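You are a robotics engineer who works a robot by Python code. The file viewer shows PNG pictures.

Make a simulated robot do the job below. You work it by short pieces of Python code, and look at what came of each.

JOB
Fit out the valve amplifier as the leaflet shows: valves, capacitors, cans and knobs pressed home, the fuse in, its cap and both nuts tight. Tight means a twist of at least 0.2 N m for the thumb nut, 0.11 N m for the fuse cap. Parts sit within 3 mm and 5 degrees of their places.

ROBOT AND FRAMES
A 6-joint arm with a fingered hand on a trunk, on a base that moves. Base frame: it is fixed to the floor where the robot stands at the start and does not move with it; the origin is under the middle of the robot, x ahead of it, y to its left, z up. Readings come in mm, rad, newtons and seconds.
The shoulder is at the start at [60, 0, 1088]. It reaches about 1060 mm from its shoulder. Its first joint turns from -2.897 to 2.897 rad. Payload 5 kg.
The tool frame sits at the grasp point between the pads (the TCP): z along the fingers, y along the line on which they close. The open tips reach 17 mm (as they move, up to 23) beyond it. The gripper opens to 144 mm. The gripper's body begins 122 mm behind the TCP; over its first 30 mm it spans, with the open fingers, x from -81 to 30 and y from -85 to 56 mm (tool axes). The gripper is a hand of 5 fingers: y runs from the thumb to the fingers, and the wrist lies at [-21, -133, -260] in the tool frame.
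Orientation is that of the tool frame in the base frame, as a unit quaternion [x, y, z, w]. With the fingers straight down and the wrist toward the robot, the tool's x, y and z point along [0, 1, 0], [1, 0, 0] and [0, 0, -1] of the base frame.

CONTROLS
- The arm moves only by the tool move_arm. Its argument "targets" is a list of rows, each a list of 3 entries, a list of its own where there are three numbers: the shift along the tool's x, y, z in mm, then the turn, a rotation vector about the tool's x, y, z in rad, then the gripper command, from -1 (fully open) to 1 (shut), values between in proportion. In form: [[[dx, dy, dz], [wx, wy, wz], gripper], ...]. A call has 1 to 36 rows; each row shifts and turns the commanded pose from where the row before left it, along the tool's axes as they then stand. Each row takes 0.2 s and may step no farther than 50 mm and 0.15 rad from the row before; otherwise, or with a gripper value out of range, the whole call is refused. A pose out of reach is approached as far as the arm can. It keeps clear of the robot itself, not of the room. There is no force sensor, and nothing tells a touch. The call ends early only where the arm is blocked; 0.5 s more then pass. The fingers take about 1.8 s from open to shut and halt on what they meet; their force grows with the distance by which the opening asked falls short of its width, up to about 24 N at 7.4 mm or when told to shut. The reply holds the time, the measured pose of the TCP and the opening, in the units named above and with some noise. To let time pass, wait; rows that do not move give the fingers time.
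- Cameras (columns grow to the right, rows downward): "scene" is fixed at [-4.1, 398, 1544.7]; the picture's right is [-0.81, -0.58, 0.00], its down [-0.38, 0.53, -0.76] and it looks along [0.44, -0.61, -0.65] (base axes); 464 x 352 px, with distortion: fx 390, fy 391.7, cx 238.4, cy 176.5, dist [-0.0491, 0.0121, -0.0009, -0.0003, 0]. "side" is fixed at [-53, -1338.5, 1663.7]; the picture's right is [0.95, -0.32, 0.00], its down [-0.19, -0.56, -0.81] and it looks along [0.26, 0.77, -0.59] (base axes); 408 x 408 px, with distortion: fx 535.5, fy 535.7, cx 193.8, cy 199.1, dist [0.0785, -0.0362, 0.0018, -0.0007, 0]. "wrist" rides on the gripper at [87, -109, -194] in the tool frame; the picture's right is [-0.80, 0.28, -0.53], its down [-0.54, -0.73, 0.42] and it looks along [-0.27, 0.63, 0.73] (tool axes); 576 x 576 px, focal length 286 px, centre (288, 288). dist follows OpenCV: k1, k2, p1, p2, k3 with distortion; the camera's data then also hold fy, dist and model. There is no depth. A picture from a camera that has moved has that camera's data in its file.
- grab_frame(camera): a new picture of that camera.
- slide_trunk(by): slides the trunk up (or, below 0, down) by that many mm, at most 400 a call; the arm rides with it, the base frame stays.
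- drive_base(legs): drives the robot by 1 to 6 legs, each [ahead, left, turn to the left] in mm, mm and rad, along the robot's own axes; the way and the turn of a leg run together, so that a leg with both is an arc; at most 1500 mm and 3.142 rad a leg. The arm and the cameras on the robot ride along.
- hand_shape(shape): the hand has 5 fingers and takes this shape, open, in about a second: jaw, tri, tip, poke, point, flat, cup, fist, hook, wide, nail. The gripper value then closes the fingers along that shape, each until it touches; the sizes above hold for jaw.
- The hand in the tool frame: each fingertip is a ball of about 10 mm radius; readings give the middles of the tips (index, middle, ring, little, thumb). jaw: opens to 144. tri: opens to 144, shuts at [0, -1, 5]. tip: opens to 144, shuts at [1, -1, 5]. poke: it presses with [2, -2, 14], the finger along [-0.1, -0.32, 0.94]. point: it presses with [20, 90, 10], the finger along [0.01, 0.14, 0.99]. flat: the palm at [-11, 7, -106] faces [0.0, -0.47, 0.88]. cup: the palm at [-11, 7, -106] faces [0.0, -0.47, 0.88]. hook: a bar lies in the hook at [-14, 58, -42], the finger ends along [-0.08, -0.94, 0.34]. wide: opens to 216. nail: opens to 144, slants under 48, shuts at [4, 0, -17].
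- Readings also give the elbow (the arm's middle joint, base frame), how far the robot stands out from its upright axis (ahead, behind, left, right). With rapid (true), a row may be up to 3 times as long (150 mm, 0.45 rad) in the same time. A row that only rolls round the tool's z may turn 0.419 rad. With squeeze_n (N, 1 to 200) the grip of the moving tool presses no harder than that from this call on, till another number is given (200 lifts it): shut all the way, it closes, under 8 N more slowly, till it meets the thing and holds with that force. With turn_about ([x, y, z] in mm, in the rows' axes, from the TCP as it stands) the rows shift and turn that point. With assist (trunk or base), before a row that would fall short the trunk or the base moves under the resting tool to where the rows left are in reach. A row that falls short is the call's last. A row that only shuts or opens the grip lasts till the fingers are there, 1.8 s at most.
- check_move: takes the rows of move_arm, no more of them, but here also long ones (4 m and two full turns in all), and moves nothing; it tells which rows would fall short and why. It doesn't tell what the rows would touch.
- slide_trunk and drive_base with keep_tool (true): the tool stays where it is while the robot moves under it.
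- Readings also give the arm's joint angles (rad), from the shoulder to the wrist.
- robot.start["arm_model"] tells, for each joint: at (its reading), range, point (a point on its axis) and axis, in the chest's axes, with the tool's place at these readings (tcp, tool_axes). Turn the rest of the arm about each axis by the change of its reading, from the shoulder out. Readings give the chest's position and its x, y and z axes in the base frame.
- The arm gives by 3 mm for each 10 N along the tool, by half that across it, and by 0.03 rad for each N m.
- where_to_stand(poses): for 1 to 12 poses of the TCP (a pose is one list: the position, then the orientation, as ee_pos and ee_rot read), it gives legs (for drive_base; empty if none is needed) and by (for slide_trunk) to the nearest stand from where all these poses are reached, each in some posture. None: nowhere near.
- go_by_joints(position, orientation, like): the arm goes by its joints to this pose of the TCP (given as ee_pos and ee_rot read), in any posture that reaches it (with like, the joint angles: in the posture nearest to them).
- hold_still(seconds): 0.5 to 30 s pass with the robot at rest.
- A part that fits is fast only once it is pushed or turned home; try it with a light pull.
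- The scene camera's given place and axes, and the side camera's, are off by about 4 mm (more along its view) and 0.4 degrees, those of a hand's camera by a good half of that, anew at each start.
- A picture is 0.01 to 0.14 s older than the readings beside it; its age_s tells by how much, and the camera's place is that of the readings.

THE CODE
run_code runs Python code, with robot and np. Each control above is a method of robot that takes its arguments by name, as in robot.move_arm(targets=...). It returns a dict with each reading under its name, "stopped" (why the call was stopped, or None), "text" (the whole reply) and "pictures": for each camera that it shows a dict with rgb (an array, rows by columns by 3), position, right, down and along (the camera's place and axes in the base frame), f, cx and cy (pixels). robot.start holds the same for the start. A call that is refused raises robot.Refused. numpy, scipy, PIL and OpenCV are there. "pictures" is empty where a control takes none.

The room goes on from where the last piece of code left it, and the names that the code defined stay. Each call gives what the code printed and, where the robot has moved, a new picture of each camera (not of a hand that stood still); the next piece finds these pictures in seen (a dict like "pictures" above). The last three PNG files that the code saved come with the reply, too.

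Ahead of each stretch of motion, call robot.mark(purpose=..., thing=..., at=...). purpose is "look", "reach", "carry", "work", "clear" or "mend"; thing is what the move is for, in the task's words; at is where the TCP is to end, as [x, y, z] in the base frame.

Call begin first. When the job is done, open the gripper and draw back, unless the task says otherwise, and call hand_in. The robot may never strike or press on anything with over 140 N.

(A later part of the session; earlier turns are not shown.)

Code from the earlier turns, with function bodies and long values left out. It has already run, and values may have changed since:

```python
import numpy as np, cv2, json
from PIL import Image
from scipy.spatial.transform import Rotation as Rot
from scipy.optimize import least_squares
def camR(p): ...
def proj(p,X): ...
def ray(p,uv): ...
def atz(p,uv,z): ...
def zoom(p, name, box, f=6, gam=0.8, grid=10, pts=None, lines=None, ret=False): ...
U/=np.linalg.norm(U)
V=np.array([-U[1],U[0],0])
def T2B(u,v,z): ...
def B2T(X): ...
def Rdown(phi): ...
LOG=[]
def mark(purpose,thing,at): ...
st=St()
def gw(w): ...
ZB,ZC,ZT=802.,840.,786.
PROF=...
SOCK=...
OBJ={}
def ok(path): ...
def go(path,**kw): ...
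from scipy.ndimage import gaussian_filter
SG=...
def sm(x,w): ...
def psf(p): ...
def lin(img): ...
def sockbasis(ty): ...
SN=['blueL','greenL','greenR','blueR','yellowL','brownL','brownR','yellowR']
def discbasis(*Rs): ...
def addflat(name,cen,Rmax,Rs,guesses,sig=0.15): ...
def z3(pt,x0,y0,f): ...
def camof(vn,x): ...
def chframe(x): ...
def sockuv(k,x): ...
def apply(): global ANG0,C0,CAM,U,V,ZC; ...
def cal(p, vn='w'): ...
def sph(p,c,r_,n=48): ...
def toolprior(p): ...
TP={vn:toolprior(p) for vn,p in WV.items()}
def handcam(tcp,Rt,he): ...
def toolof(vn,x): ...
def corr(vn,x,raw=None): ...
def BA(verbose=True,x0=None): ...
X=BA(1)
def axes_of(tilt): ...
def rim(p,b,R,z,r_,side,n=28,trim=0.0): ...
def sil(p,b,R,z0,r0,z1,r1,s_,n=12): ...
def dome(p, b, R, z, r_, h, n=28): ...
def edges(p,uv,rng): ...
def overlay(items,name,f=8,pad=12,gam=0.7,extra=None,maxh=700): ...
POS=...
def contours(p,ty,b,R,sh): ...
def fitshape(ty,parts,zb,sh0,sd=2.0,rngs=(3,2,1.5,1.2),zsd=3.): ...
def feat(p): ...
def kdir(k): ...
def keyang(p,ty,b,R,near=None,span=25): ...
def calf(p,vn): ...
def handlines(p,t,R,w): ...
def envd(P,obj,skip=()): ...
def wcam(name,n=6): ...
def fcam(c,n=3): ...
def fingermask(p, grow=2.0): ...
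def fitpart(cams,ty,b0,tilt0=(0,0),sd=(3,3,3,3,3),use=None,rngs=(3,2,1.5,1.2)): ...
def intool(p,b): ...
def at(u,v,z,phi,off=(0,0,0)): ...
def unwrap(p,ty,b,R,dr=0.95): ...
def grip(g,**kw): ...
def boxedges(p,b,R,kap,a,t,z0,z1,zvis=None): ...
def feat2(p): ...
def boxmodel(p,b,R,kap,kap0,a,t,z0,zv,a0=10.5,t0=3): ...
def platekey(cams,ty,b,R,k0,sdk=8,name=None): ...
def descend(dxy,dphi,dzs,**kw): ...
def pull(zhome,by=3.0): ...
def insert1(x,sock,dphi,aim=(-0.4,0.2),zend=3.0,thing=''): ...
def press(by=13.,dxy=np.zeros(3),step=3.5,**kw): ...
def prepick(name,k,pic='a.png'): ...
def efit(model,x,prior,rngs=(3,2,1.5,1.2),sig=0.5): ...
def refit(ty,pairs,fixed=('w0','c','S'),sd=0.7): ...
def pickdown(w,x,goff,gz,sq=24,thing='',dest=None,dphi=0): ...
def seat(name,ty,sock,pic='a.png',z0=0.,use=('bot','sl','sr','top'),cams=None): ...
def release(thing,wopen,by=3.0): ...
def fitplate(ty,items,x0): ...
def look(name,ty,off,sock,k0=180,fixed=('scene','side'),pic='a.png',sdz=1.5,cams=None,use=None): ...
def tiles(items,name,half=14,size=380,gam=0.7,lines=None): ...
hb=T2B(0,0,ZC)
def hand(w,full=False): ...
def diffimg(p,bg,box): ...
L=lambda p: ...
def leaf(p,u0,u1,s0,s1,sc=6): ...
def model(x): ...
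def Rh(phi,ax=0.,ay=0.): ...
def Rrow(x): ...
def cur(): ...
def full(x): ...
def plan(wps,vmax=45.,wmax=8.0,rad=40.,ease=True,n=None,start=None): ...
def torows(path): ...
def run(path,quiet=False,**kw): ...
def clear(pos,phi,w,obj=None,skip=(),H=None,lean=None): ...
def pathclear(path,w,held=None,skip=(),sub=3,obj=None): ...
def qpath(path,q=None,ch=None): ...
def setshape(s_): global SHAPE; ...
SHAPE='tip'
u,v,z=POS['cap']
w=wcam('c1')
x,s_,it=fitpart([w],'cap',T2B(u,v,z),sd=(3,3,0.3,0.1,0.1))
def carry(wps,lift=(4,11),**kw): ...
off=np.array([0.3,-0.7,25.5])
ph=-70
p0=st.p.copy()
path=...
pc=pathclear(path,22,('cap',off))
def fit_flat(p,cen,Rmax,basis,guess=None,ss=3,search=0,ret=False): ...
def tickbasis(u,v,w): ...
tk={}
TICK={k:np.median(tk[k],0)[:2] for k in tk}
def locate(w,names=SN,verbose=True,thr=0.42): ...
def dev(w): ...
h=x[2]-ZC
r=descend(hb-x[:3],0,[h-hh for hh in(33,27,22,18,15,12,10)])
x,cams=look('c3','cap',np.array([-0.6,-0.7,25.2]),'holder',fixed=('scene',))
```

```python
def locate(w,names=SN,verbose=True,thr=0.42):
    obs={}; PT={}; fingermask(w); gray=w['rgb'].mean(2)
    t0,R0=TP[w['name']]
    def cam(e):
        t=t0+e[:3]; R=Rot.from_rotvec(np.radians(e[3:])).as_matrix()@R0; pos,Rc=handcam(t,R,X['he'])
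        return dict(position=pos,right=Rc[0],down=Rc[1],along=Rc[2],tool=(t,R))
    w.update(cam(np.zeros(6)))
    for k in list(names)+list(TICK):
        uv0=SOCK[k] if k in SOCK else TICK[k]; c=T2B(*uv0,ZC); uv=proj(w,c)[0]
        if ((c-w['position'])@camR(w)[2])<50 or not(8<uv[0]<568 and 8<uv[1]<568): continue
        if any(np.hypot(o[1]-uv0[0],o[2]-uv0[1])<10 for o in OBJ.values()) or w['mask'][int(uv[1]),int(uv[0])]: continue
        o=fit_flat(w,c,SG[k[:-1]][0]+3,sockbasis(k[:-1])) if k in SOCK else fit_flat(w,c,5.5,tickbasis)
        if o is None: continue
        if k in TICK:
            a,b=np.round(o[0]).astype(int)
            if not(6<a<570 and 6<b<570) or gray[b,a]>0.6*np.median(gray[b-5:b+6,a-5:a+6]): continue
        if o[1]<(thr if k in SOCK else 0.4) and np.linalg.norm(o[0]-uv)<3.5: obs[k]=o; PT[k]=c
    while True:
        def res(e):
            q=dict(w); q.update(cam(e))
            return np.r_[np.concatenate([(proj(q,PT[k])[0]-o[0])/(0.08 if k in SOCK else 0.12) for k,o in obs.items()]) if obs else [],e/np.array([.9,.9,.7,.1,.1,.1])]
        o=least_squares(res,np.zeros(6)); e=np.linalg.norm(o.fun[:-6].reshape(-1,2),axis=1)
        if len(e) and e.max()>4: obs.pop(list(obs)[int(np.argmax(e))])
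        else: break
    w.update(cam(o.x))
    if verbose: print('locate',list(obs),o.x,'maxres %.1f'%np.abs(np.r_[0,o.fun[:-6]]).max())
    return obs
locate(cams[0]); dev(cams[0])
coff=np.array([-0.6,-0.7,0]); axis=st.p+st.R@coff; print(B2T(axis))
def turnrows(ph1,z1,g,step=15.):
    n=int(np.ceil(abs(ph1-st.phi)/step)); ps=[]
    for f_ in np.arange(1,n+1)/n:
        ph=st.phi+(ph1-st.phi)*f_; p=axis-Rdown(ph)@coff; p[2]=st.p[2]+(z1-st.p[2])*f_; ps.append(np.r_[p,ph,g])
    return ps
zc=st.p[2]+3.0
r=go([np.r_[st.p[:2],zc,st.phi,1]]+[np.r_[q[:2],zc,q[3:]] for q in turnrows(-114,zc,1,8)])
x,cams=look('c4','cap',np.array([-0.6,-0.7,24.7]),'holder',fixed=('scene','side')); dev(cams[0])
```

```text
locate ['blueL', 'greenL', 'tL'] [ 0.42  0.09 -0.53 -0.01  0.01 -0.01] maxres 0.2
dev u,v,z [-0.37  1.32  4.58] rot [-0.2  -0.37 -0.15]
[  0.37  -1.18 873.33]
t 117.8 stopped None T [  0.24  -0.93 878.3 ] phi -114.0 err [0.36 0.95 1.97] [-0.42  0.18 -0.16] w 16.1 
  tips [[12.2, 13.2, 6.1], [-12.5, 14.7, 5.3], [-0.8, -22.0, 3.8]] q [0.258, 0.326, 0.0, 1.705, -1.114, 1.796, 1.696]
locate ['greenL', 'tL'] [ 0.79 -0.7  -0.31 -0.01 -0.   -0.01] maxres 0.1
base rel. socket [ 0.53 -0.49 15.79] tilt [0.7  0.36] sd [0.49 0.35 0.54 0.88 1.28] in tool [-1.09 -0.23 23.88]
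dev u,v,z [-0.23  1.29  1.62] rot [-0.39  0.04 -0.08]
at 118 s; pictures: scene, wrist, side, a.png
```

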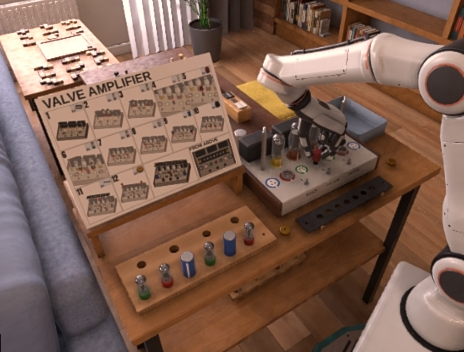

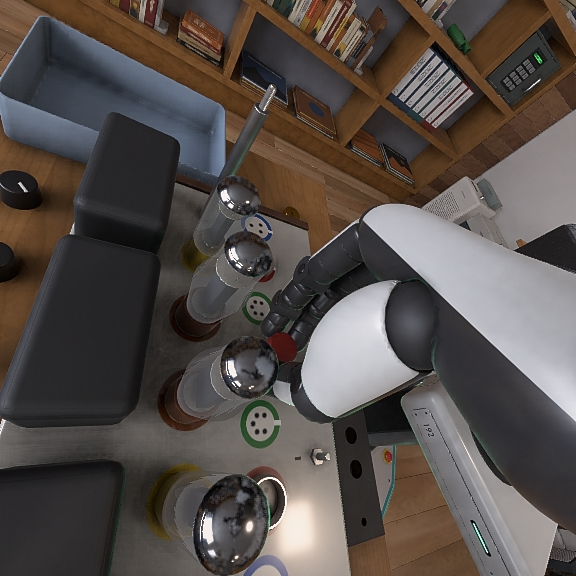

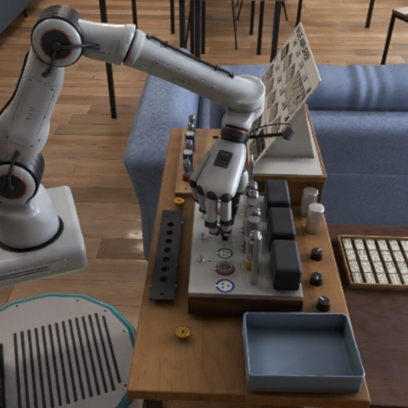

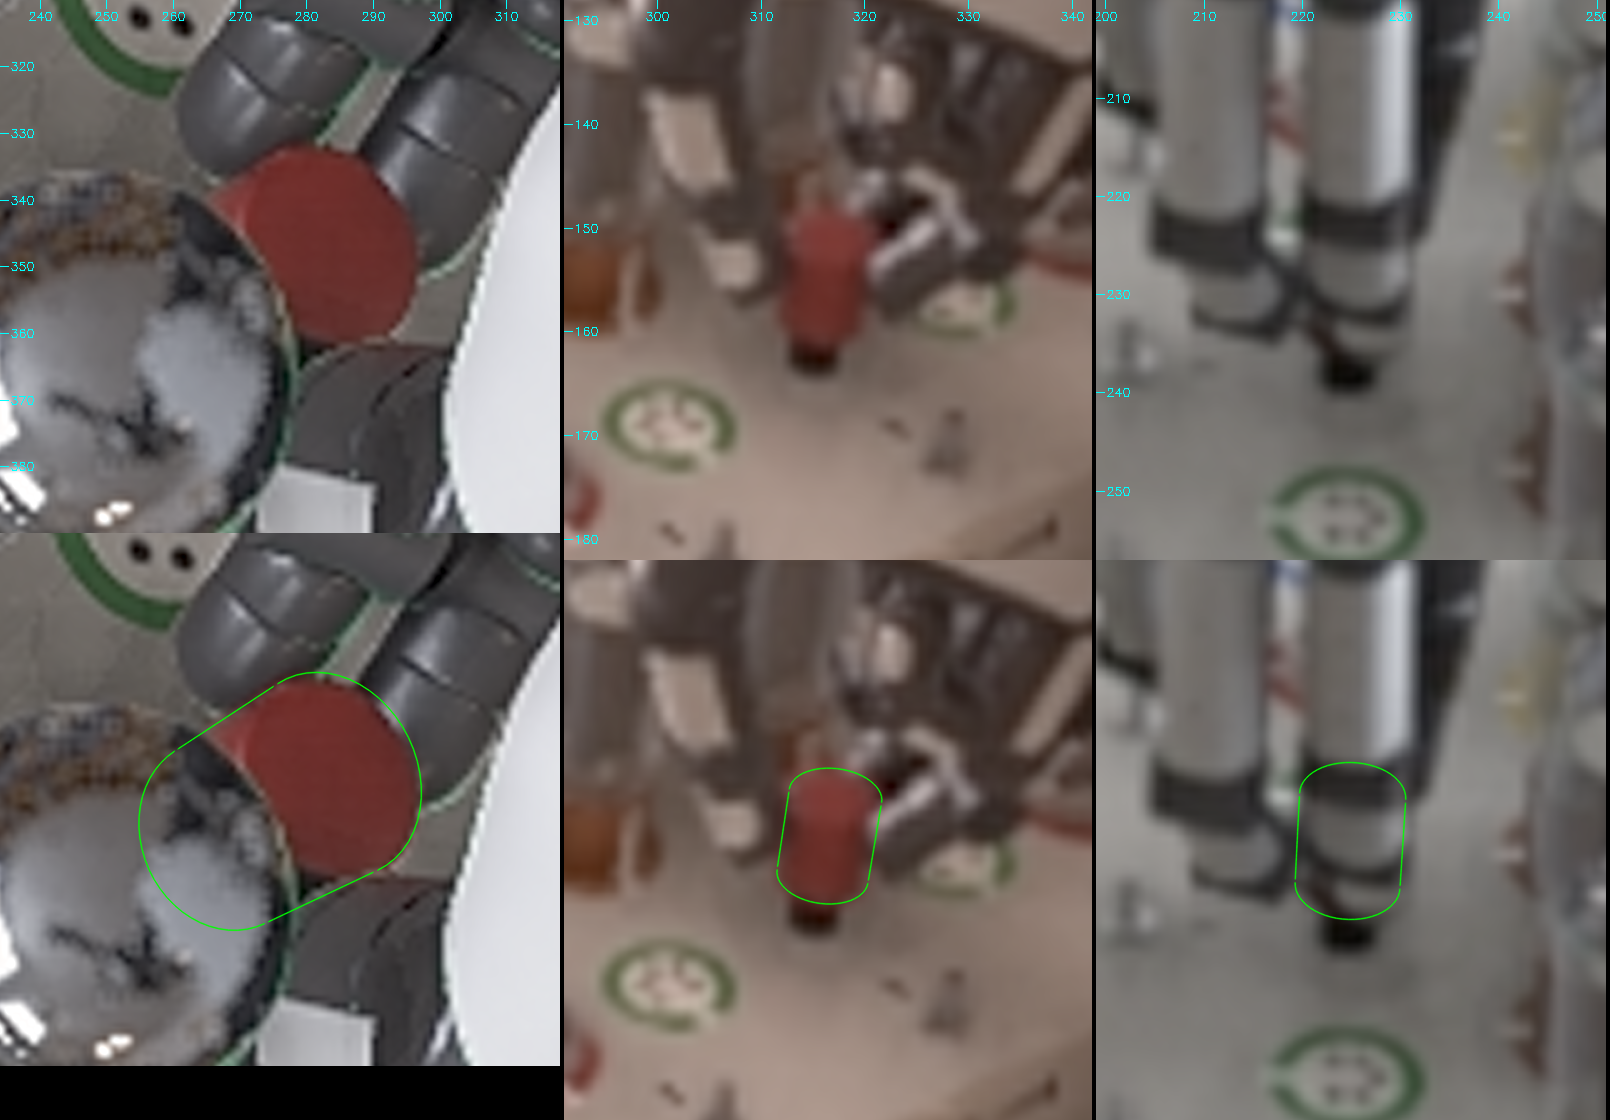

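```python
def stroke(ph0,ph1,wopen,push=0.8,pitch=0.4,sq=None,step=15.):
    p=st.p.copy(); g=gw(wopen); up_=np.array([0,0,push-pitch])
    rows=[np.r_[p,st.phi,g]]
    n=int(np.ceil(abs(ph0-st.phi)/22.5)); p1=p+up_
    rows+=[np.r_[p1,st.phi,g]]
    rows+=[np.r_[p1,st.phi+(ph0-st.phi)*i/n,g] for i in range(1,n+1)]
    rows+=[np.r_[p1,ph0,g],np.r_[p1,ph0,1]]
    p2=p1-[0,0,push]; rows+=[np.r_[p2,ph0-1,1]]
    n=int(np.ceil(abs(ph1-ph0+1)/step)); rows+=[np.r_[p2,ph0-1+(ph1-ph0+1)*i/n,1] for i in range(1,n+1)]
    return go(rows,**({} if sq is None else dict(squeeze_n=sq)))
def regcam(w,ref,box=(0,0,576,200),depth=None):
    """rotation of the hand between two pictures, from far scenery (deg, base axes)"""
    a=cv2.cvtColor(ref['rgb'].astype(np.float32),cv2.COLOR_RGB2GRAY).astype(np.uint8); b=cv2.cvtColor(w['rgb'].astype(np.float32),cv2.COLOR_RGB2GRAY).astype(np.uint8)
    m=np.zeros_like(a); m[box[1]:box[3],box[0]:box[2]]=1
    p0=cv2.goodFeaturesToTrack(a,150,0.03,6,mask=m); p1,s_,_=cv2.calcOpticalFlowPyrLK(a,b,p0,None,winSize=(21,21),maxLevel=2)
    k=s_.ravel()>0; d0=ray(ref,p0[k].reshape(-1,2)); d1=ray(ref,p1[k].reshape(-1,2))
    for i in range(3):
        R=Rot.align_vectors(d0,d1)[0]; e=np.linalg.norm(R.apply(d1)-d0,axis=1); kk=e<=np.percentile(e,80); d0,d1=d0[kk],d1[kk]
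    return np.degrees(R.as_rotvec())
def capz(p,z0):
    x=fitpart([p],'cap',hb+[0,0,z0],sd=(.02,.02,3,.02,.02),use=('bot','far'),rngs=(1.5,1.2,1.2))[0]; return x[2]-ZC
wref=cams[0]; Sref=cams[1]; Sref.pop('mask',None); print('z',capz(Sref,15.5))
CAPLOG=[(wref,Sref)]
for i in range(2):
    r=stroke(-69,-114,31)
    w=wcam('c5_%d'%i,4); locate(w,verbose=False); dev(w); S_=fcam('scene',4); CAPLOG.append((w,S_))
    print('z',capz(S_,15),'rot vs first',regcam(w,wref,(260,0,576,190)))
Image.fromarray(np.vstack([np.hstack([zoom(s_,None,(302,140,330,170),16,0.7,ret=True) for w_,s_ in CAPLOG]),np.hstack([zoom(w_,None,(250,305,320,375),6.4,0.7,ret=True) for w_,s_ in CAPLOG])])).save('a.png')
```

```text
z 15.716512758160206
t 122.2 stopped None T [  0.62  -1.64 875.7 ] phi -114.0 err [-0.44  0.85 -0.23] [-0.3  -0.12 -0.16] w 17.0 
  tips [[11.7, 14.6, 6.1], [-12.5, 14.7, 5.3], [-0.6, -23.1, 4.1]] q [0.258, 0.326, 0.0, 1.71, -1.108, 1.787, 1.702]
dev u,v,z [-0.16  0.2  -0.2 ] rot [-0.2  -0.1  -0.16]
z 15.595790490926674 rot vs first [ 0.21 -0.06 -0.06]
t 126.7 stopped None T [  0.98  -1.18 875.8 ] phi -114.0 err [-0.14  0.35  0.27] [-0.15 -0.06 -0.05] w 16.9 
  tips [[11.7, 14.6, 6.1], [-12.3, 14.0, 4.7], [-0.6, -23.1, 4.1]] q [0.26, 0.328, 0.0, 1.709, -1.107, 1.787, 1.698]
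dev u,v,z [0.11 0.94 0.65] rot [-0.1  -0.09 -0.1 ]
z 15.211790315108942 rot vs first [ 0.34 -0.09 -0.05]
at 127 s; pictures: scene, wrist, side, a.png
```

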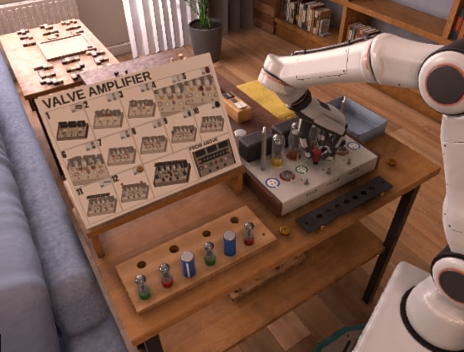

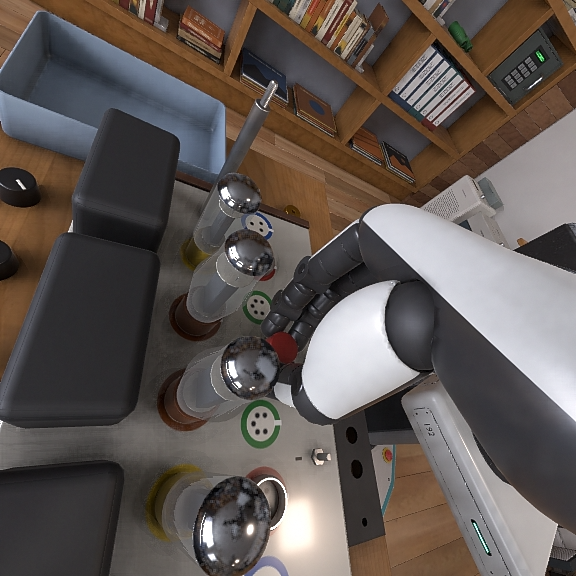

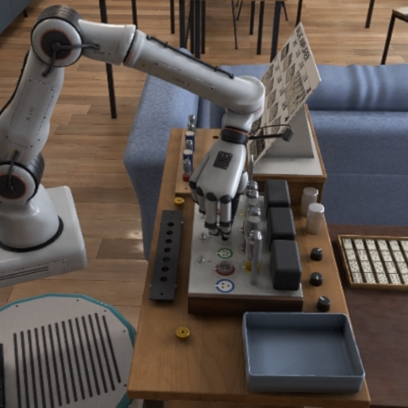

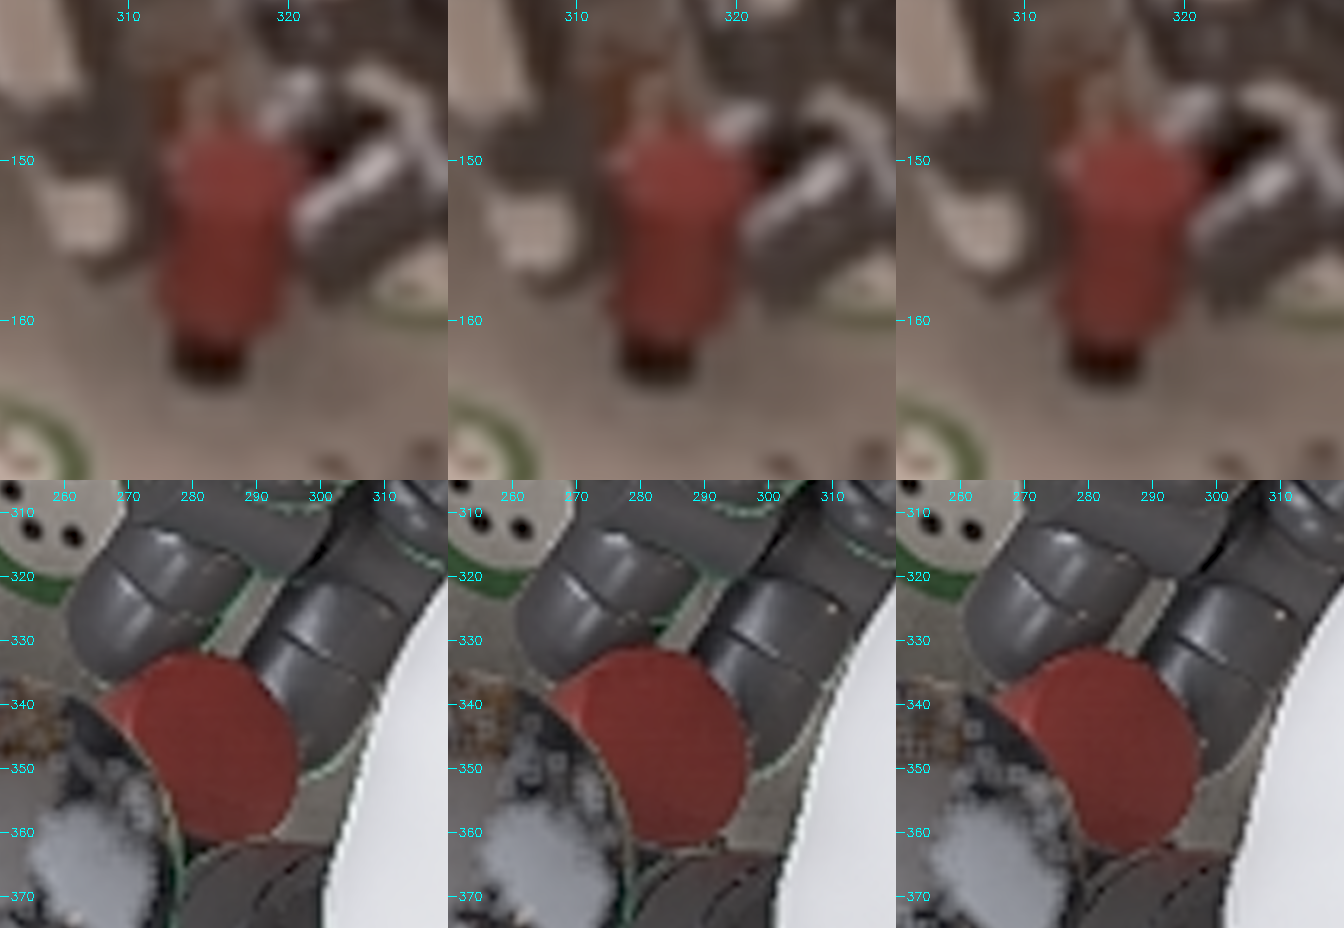

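```python
import inspect
for i in (4,5):
    stroke(-69,-114,31)
    w=wcam('cs%d'%i,4); locate(w,verbose=False); dev(w); S_=fcam('scene',4); print('capz',capz(S_,15),'reg',regcam(w,wref,(260,0,576,190)))
    r_=regcam(w,wref,(260,0,576,190))
    if r_[2]>0.2: break
Image.fromarray(w['rgb'].astype(np.uint8)).resize((1152,1152),Image.BICUBIC).save('a.png')
```

```text
t 131.1 stopped None T [  0.02  -2.3  875.  ] phi -114.0 err [-0.84  1.65 -0.13] [-0.11  0.04 -0.16] w 17.8 
  tips [[13.1, 14.8, 5.9], [-14.0, 14.7, 5.2], [-0.6, -23.1, 4.1]] q [0.26, 0.328, 0.0, 1.709, -1.107, 1.789, 1.7]
dev u,v,z [-0.48  0.6  -0.05] rot [-0.11 -0.04 -0.15]
capz 15.048606791820816 reg [ 0.38 -0.05 -0.  ]
t 135.2 stopped None T [  1.69  -2.73 874.3 ] phi -114.0 err [-1.84  0.25 -0.43] [-0.15 -0.06 -0.2 ] w 13.0 
  tips [[13.6, 12.9, 5.4], [-11.5, 14.2, 4.6], [-2.2, -23.3, 4.4]] q [0.26, 0.326, 0.0, 1.712, -1.107, 1.785, 1.705]
dev u,v,z [ 0.18 -0.24  0.22] rot [-0.17 -0.15 -0.24]
capz 14.869249510889972 reg [ 0.27 -0.13 -0.18]
at 135 s; pictures: scene, wrist, side, a.png
```

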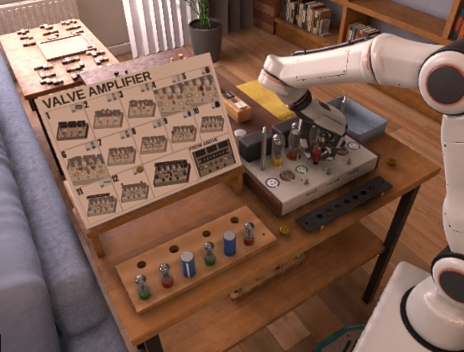

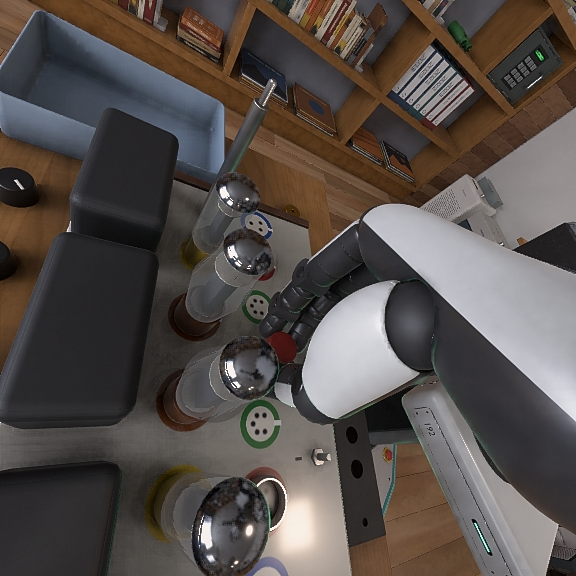

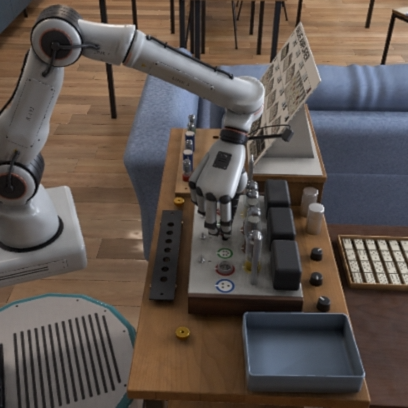

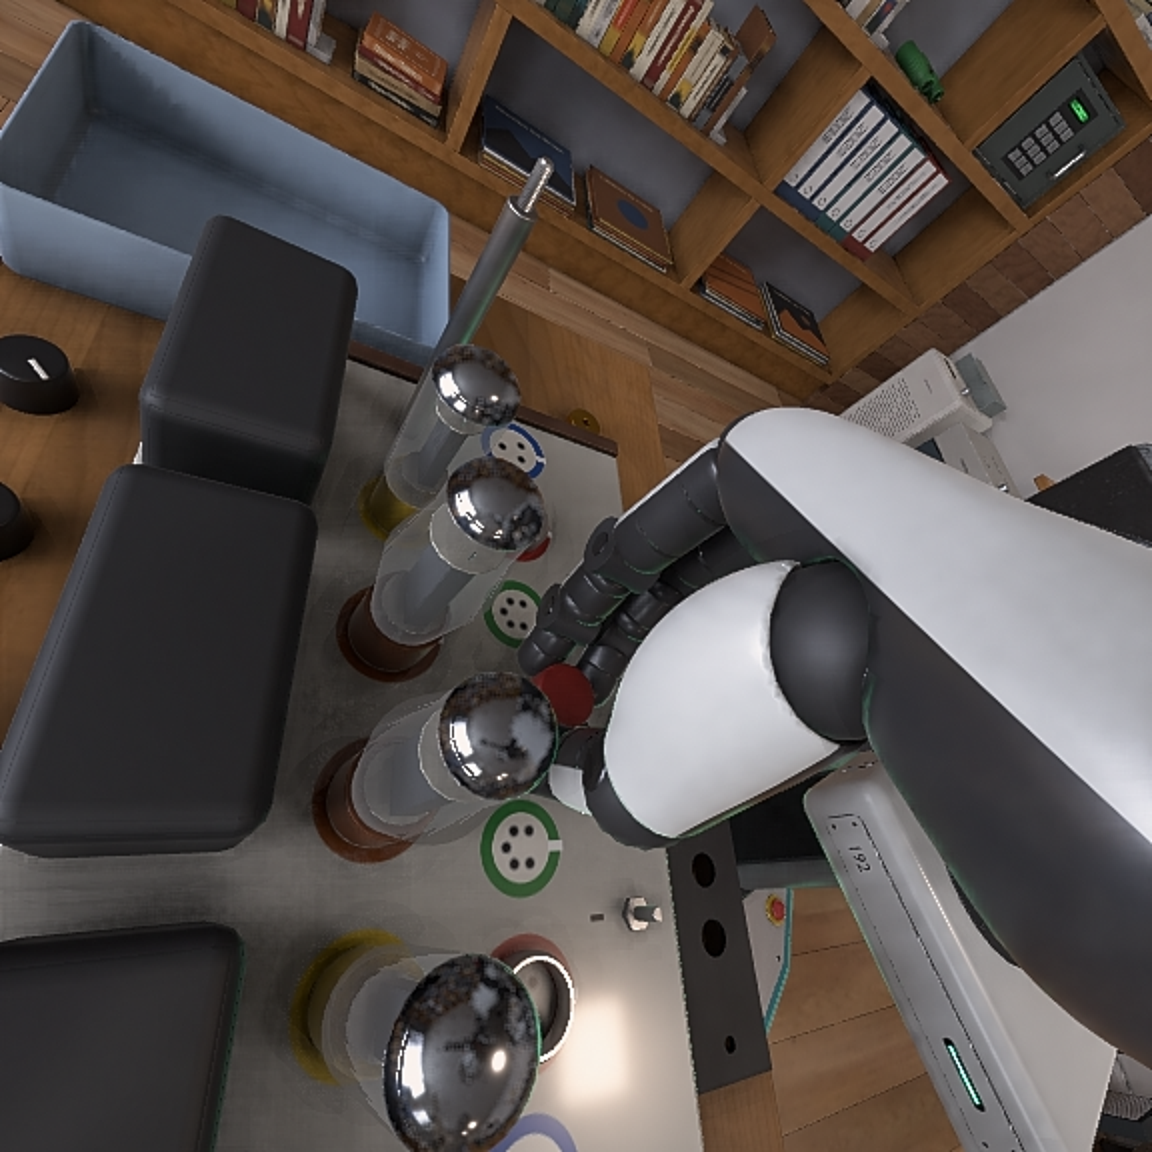

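```python
S_=fcam('scene',8); D_=fcam('side',8); w=wcam('cs5b',8); locate(w,verbose=False)
c=hb+[0,0,25]
tiles([(w,hb+[0,0,42]),(S_,c),(D_,c)],'a.png',half=24,size=560,gam=0.6)
print(capz(S_,15),capz(D_,15))
```

```text
14.858431965033105 14.60801388743812
at 135 s; pictures: a.png
```

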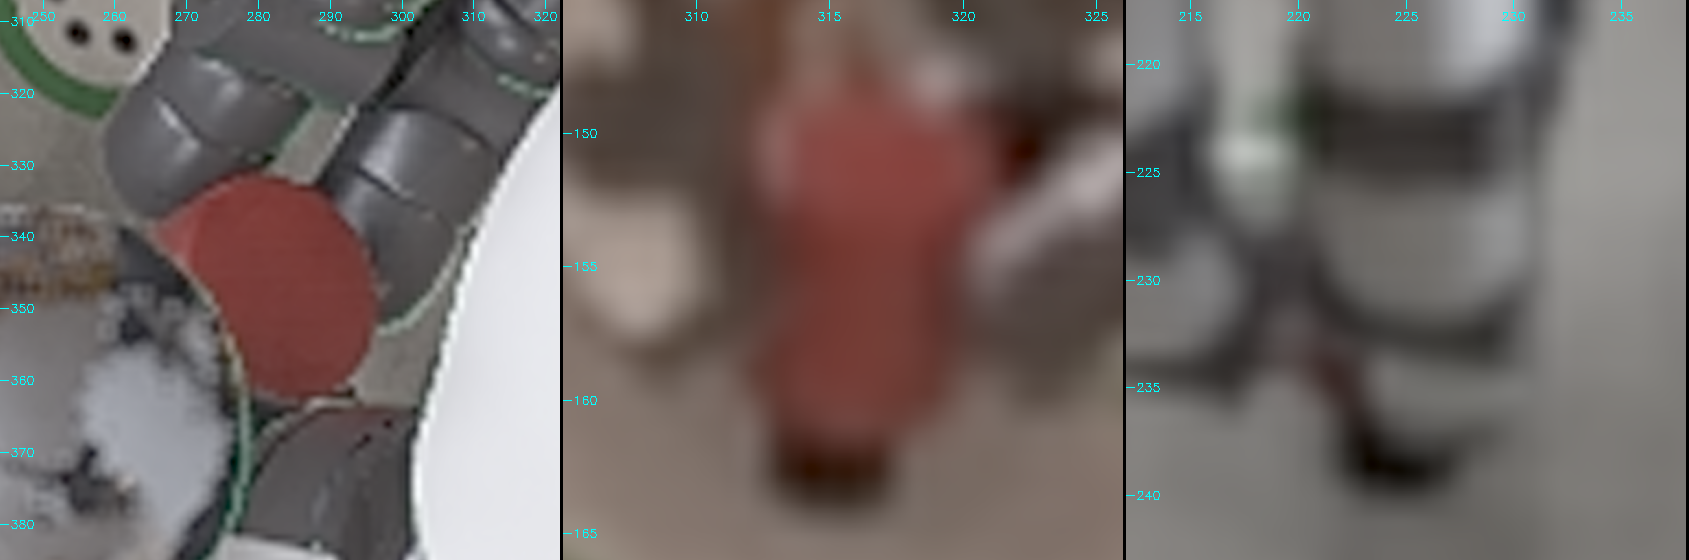

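```python
def capcheck(nm):
    w=wcam(nm,6); locate(w,verbose=False); dev(w); S_=fcam('scene',6); r_=regcam(w,wref,(260,0,576,190)); print('capz',capz(S_,14.5),'reg',r_); CAM[nm+'S']=S_
    return w,r_
stroke(-69,-114,31); w,r_=capcheck('cs6')
def fing(names,name='a.png',box=(245,305,325,385),f=6):
    Image.fromarray(np.hstack([zoom(CAM[n],None,box,f,0.6,grid=10,ret=True) for n in names])).save(name)
fing(['cs4','cs5','cs6'])
```

```text
t 139.6 stopped None T [  0.8   -2.11 873.6 ] phi -114.0 err [-0.94  0.85 -0.73] [0.   0.   0.05] w 18.1 
  tips [[13.4, 15.2, 4.2], [-11.8, 15.5, 5.5], [-0.4, -23.5, 4.0]] q [0.26, 0.328, 0.0, 1.712, -1.103, 1.782, 1.7]
dev u,v,z [-0.42  0.34 -0.32] rot [ 0.02 -0.03  0.02]
capz 14.689389830970981 reg [ 0.53 -0.12  0.08]
at 140 s; pictures: scene, wrist, side, a.png
```

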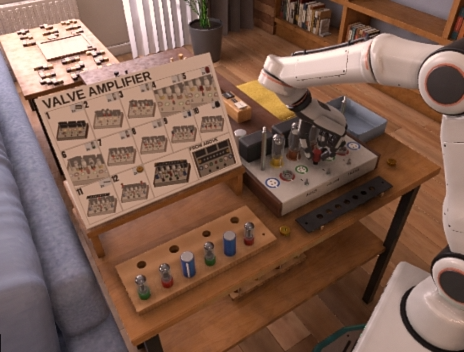

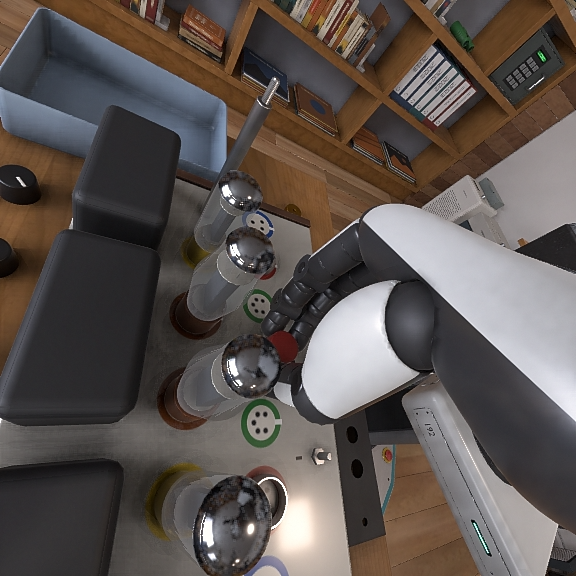

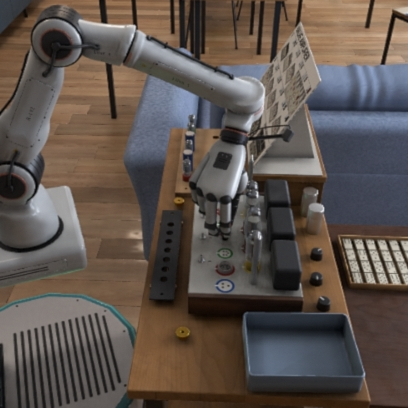

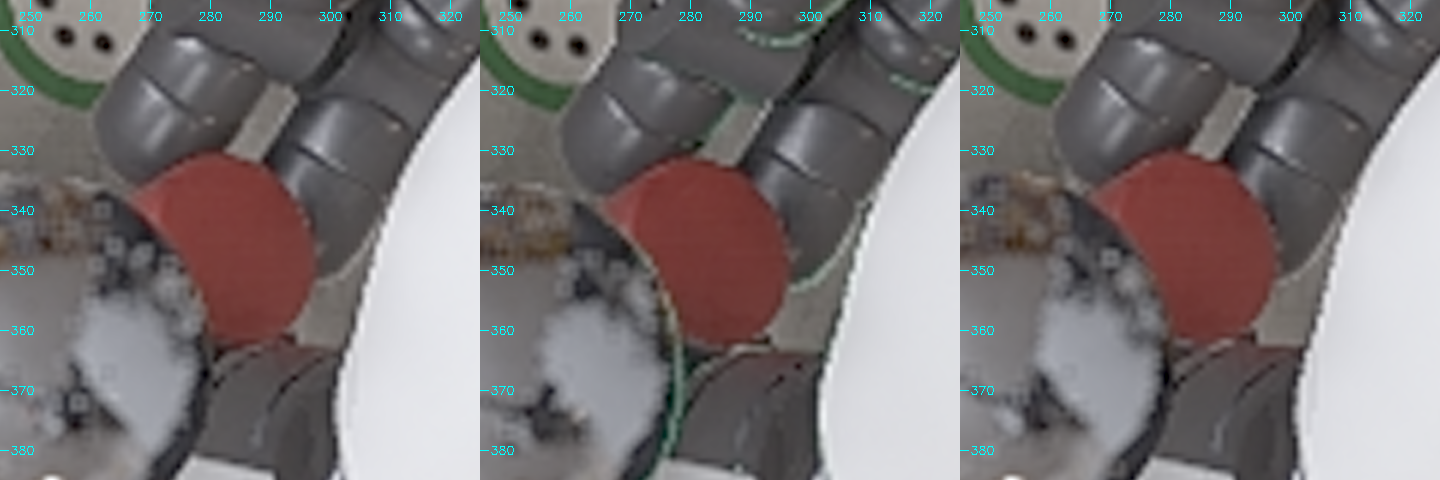

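```python
zprev=14.69
for i in (7,8,9):
    stroke(-69,-114,31,pitch=0.2); w,r_=capcheck('cs%d'%i)
    z=capz(CAM['cs%dS'%i],14.5)
    if zprev-z<0.11 or r_[2]>0.3: break
    zprev=z
fing(['cs%d'%j for j in range(i-2,i+1)])
```

```text
t 144.3 stopped None T [  1.12  -2.09 873.7 ] phi -114.0 err [-1.04  0.55 -0.43] [ 0.    0.   -0.16] w 17.0 
  tips [[11.9, 15.2, 6.2], [-12.8, 14.4, 4.9], [-0.4, -23.5, 4.0]] q [0.26, 0.33, 0.0, 1.71, -1.105, 1.785, 1.702]
dev u,v,z [-0.08  0.33 -0.22] rot [-0.01 -0.01 -0.19]
capz 14.415516302304127 reg [ 0.44 -0.08 -0.13]
t 148.7 stopped None T [  0.37  -2.38 873.5 ] phi -114.0 err [-1.04  1.35 -0.43] [-0.09 -0.21 -0.16] w 16.0 
  tips [[12.8, 15.1, 6.1], [-11.9, 14.6, 5.9], [-0.4, -21.4, 4.2]] q [0.258, 0.326, 0.0, 1.716, -1.103, 1.778, 1.709]
dev u,v,z [-0.76  0.1   0.12] rot [-0.12 -0.25 -0.15]
capz 14.180717861421385 reg [ 0.3  -0.28 -0.1 ]
t 152.8 stopped None T [  0.79  -3.18 874.2 ] phi -114.0 err [-1.94  1.25  0.47] [-0.11  0.04 -0.16] w 14.2 
  tips [[12.6, 13.4, 6.5], [-12.0, 14.1, 5.2], [-0.9, -22.4, 4.2]] q [0.26, 0.328, 0.0, 1.712, -1.105, 1.784, 1.703]
dev u,v,z [ 0.09 -0.45  0.01] rot [-0.07  0.02 -0.18]
capz 13.898093803171605 reg [ 0.4  -0.03 -0.09]
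at 153 s; pictures: scene, wrist, side, a.png
```

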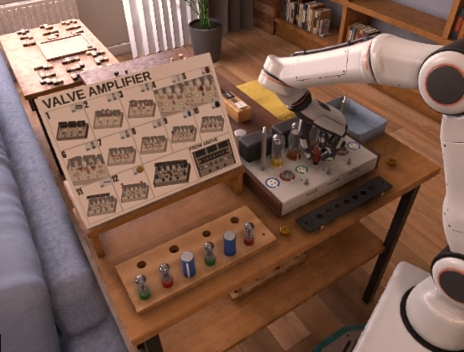

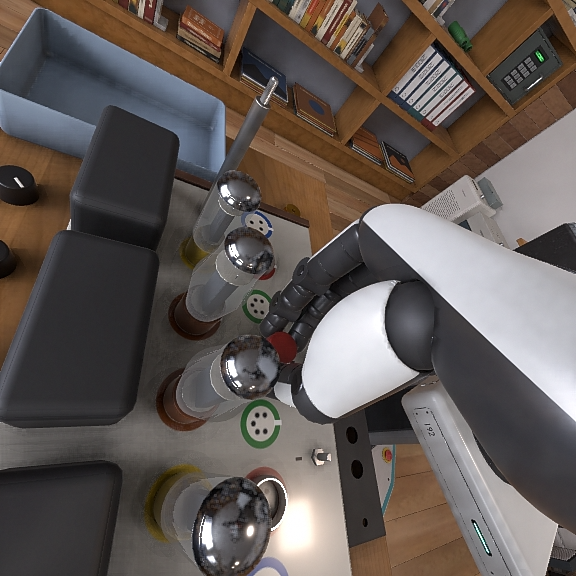

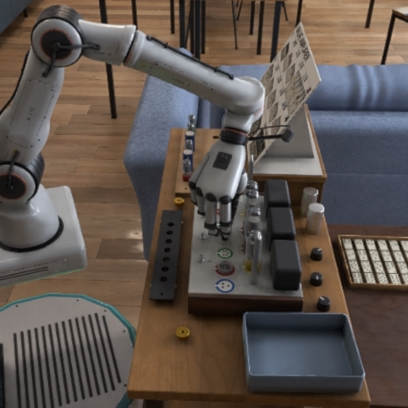

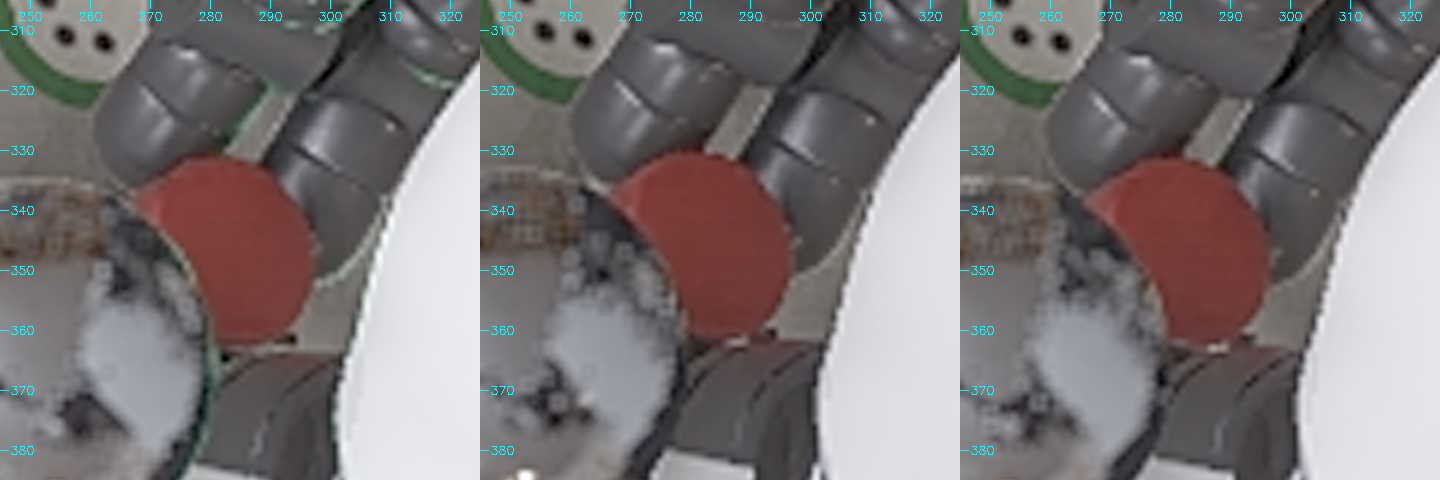

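```python
zprev=13.90
for i in (10,11,12,13):
    stroke(-69,-114,31,pitch=0.25); w,r_=capcheck('cs%d'%i)
    z=capz(CAM['cs%dS'%i],13.5)
    if zprev-z<0.12 or r_[2]>0.3: break
    zprev=z
print(i); fing(['cs%d'%j for j in range(i-2,i+1)])
```

```text
t 157.3 stopped None T [  0.45  -2.03 872.5 ] phi -114.0 err [-0.74  1.15 -0.98] [ 0.11 -0.04 -0.31] w 18.2 
  tips [[11.5, 15.4, 5.2], [-13.1, 14.5, 5.0], [-1.2, -23.2, 4.1]] q [0.262, 0.33, 0.0, 1.712, -1.101, 1.782, 1.703]
dev u,v,z [-0.47  0.17 -0.2 ] rot [ 0.07 -0.01 -0.26]
capz 13.907312249486154 reg [ 0.55 -0.1  -0.12]
10
at 157 s; pictures: scene, wrist, side, a.png
```

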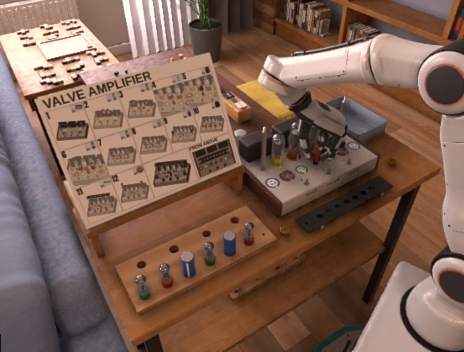

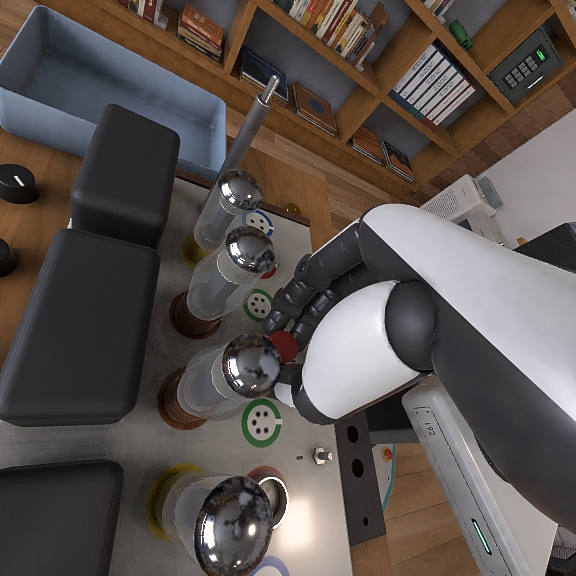

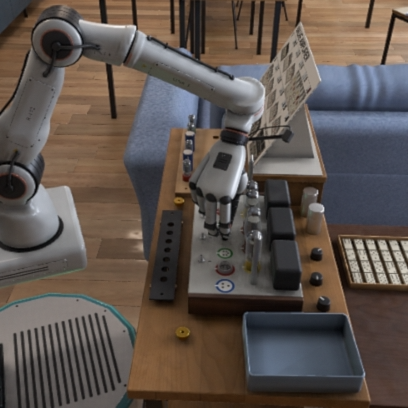

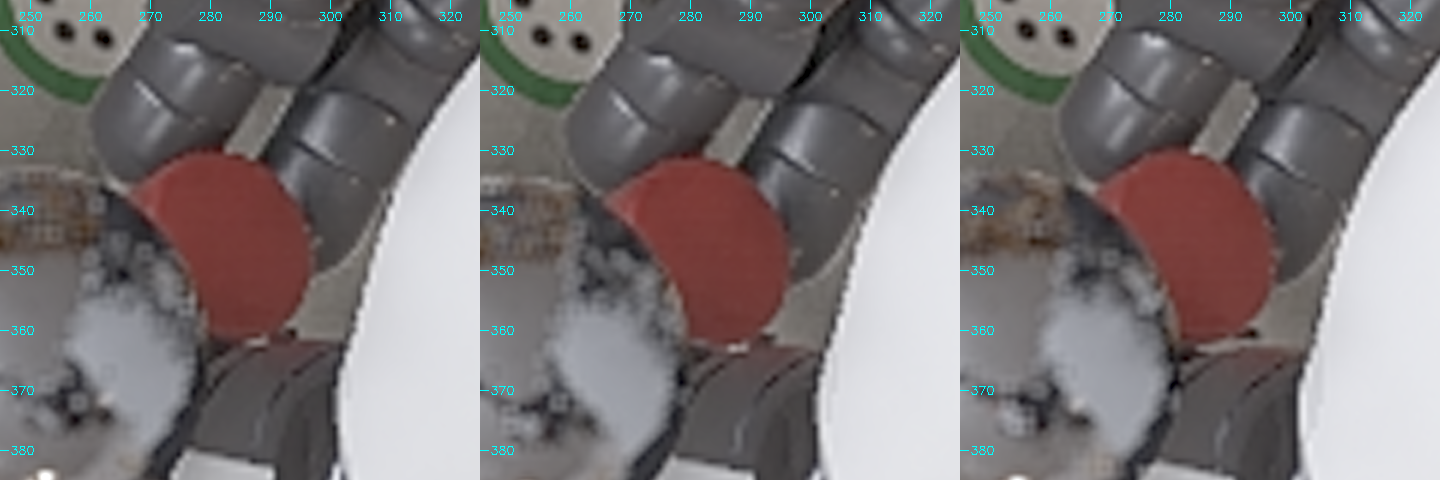

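```python
for k in range(3):
    S_=fcam('scene',8); print(capz(S_,13.8),capz(S_,13.0))
print([round(capz(CAM['cs%dS'%j],14.2),2) for j in range(6,11)])
# cap top from wrist pictures
```

```text
13.89894885627632 13.862899618452843
13.869640085715218 13.825838738053335
13.89609569830509 13.850084235704117
[np.float64(14.67), np.float64(14.4), np.float64(14.16), np.float64(13.88), np.float64(13.89)]
at 157 s; pictures: none, as the robot has not moved
```

```python
stroke(-84,-114,31,push=0.3,pitch=0.0,sq=20,step=10.); w,r_=capcheck('cs11')
print(capz(fcam('scene',8),14.2)); fing(['cs9','cs10','cs11'])
```

```text
t 162.1 stopped None T [  1.17  -1.96 873.5 ] phi -114.0 err [-0.94  0.45  0.02] [ 0.04  0.11 -0.2 ] w 15.8 
  tips [[13.4, 13.8, 4.9], [-11.9, 13.2, 5.0], [-1.7, -22.7, 3.6]] q [0.26, 0.332, 0.0, 1.709, -1.105, 1.784, 1.702]
dev u,v,z [ 0.32  0.96 -0.61] rot [-0.01  0.12 -0.17]
capz 13.963225981366804 reg [ 0.42  0.   -0.03]
13.97359889405925
at 162 s; pictures: scene, wrist, side, a.png
```

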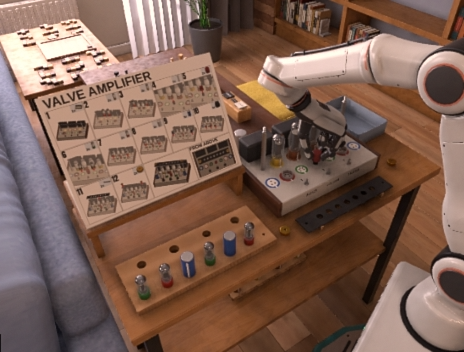

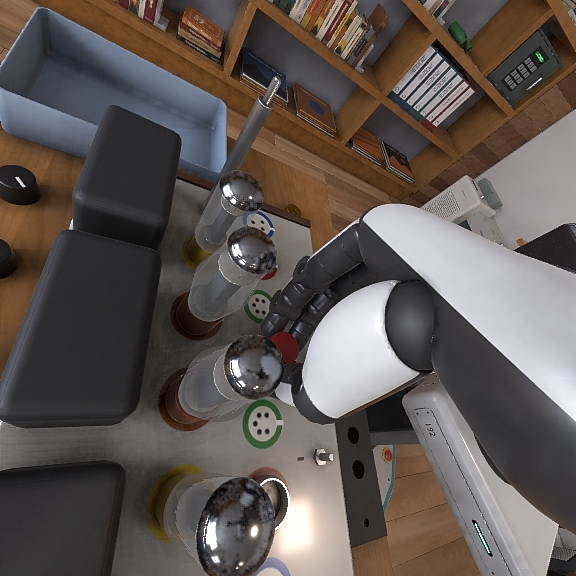

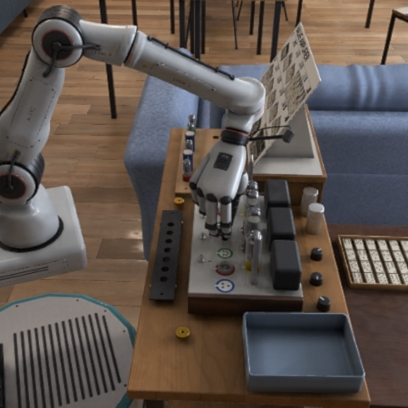

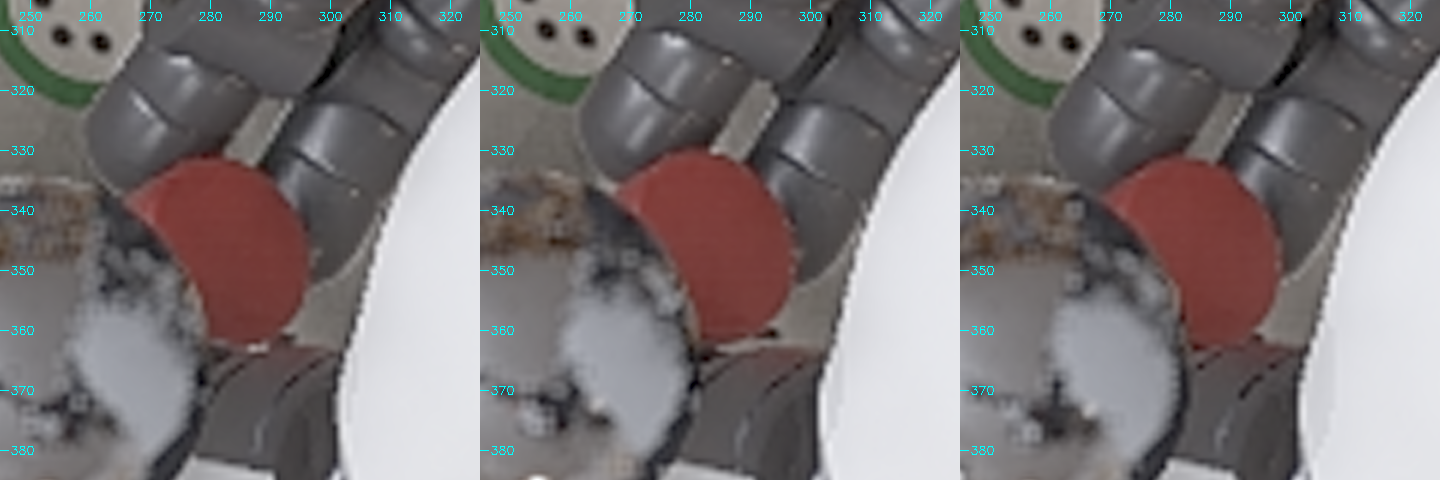

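```python
wa=wcam('cs11b',8); locate(wa,verbose=False); dev(wa)
mark('clear','fuse cap',st.p)
grip(gw(31))
wb=wcam('cs11o',8); locate(wb,verbose=False); dev(wb)
print('open vs shut',regcam(wb,wa,(260,0,576,190)),'open vs ref',regcam(wb,wref,(260,0,576,190)))
print(capz(fcam('scene',8),14.0)); fing(['cs11b','cs11o'],f=8)
```

```text
dev u,v,z [ 0.32  0.96 -0.61] rot [-0.01  0.12 -0.17]
t 163.6 stopped None T [  1.7   -1.65 873.6 ] phi -114.0 err [-0.84 -0.15  0.12] [-0.06  0.15  0.05] w 32.1 
  tips [[12.9, 26.0, 5.4], [-11.9, 25.1, 5.3], [-0.2, -27.4, 4.2]] q [0.262, 0.332, 0.0, 1.709, -1.107, 1.782, 1.7]
dev u,v,z [ 0.74  1.43 -0.31] rot [-0.05  0.13  0.  ]
open vs shut [-0.   -0.01  0.13] open vs ref [ 0.41 -0.02  0.1 ]
14.004765264158664
at 164 s; pictures: scene, wrist, side, a.png
```

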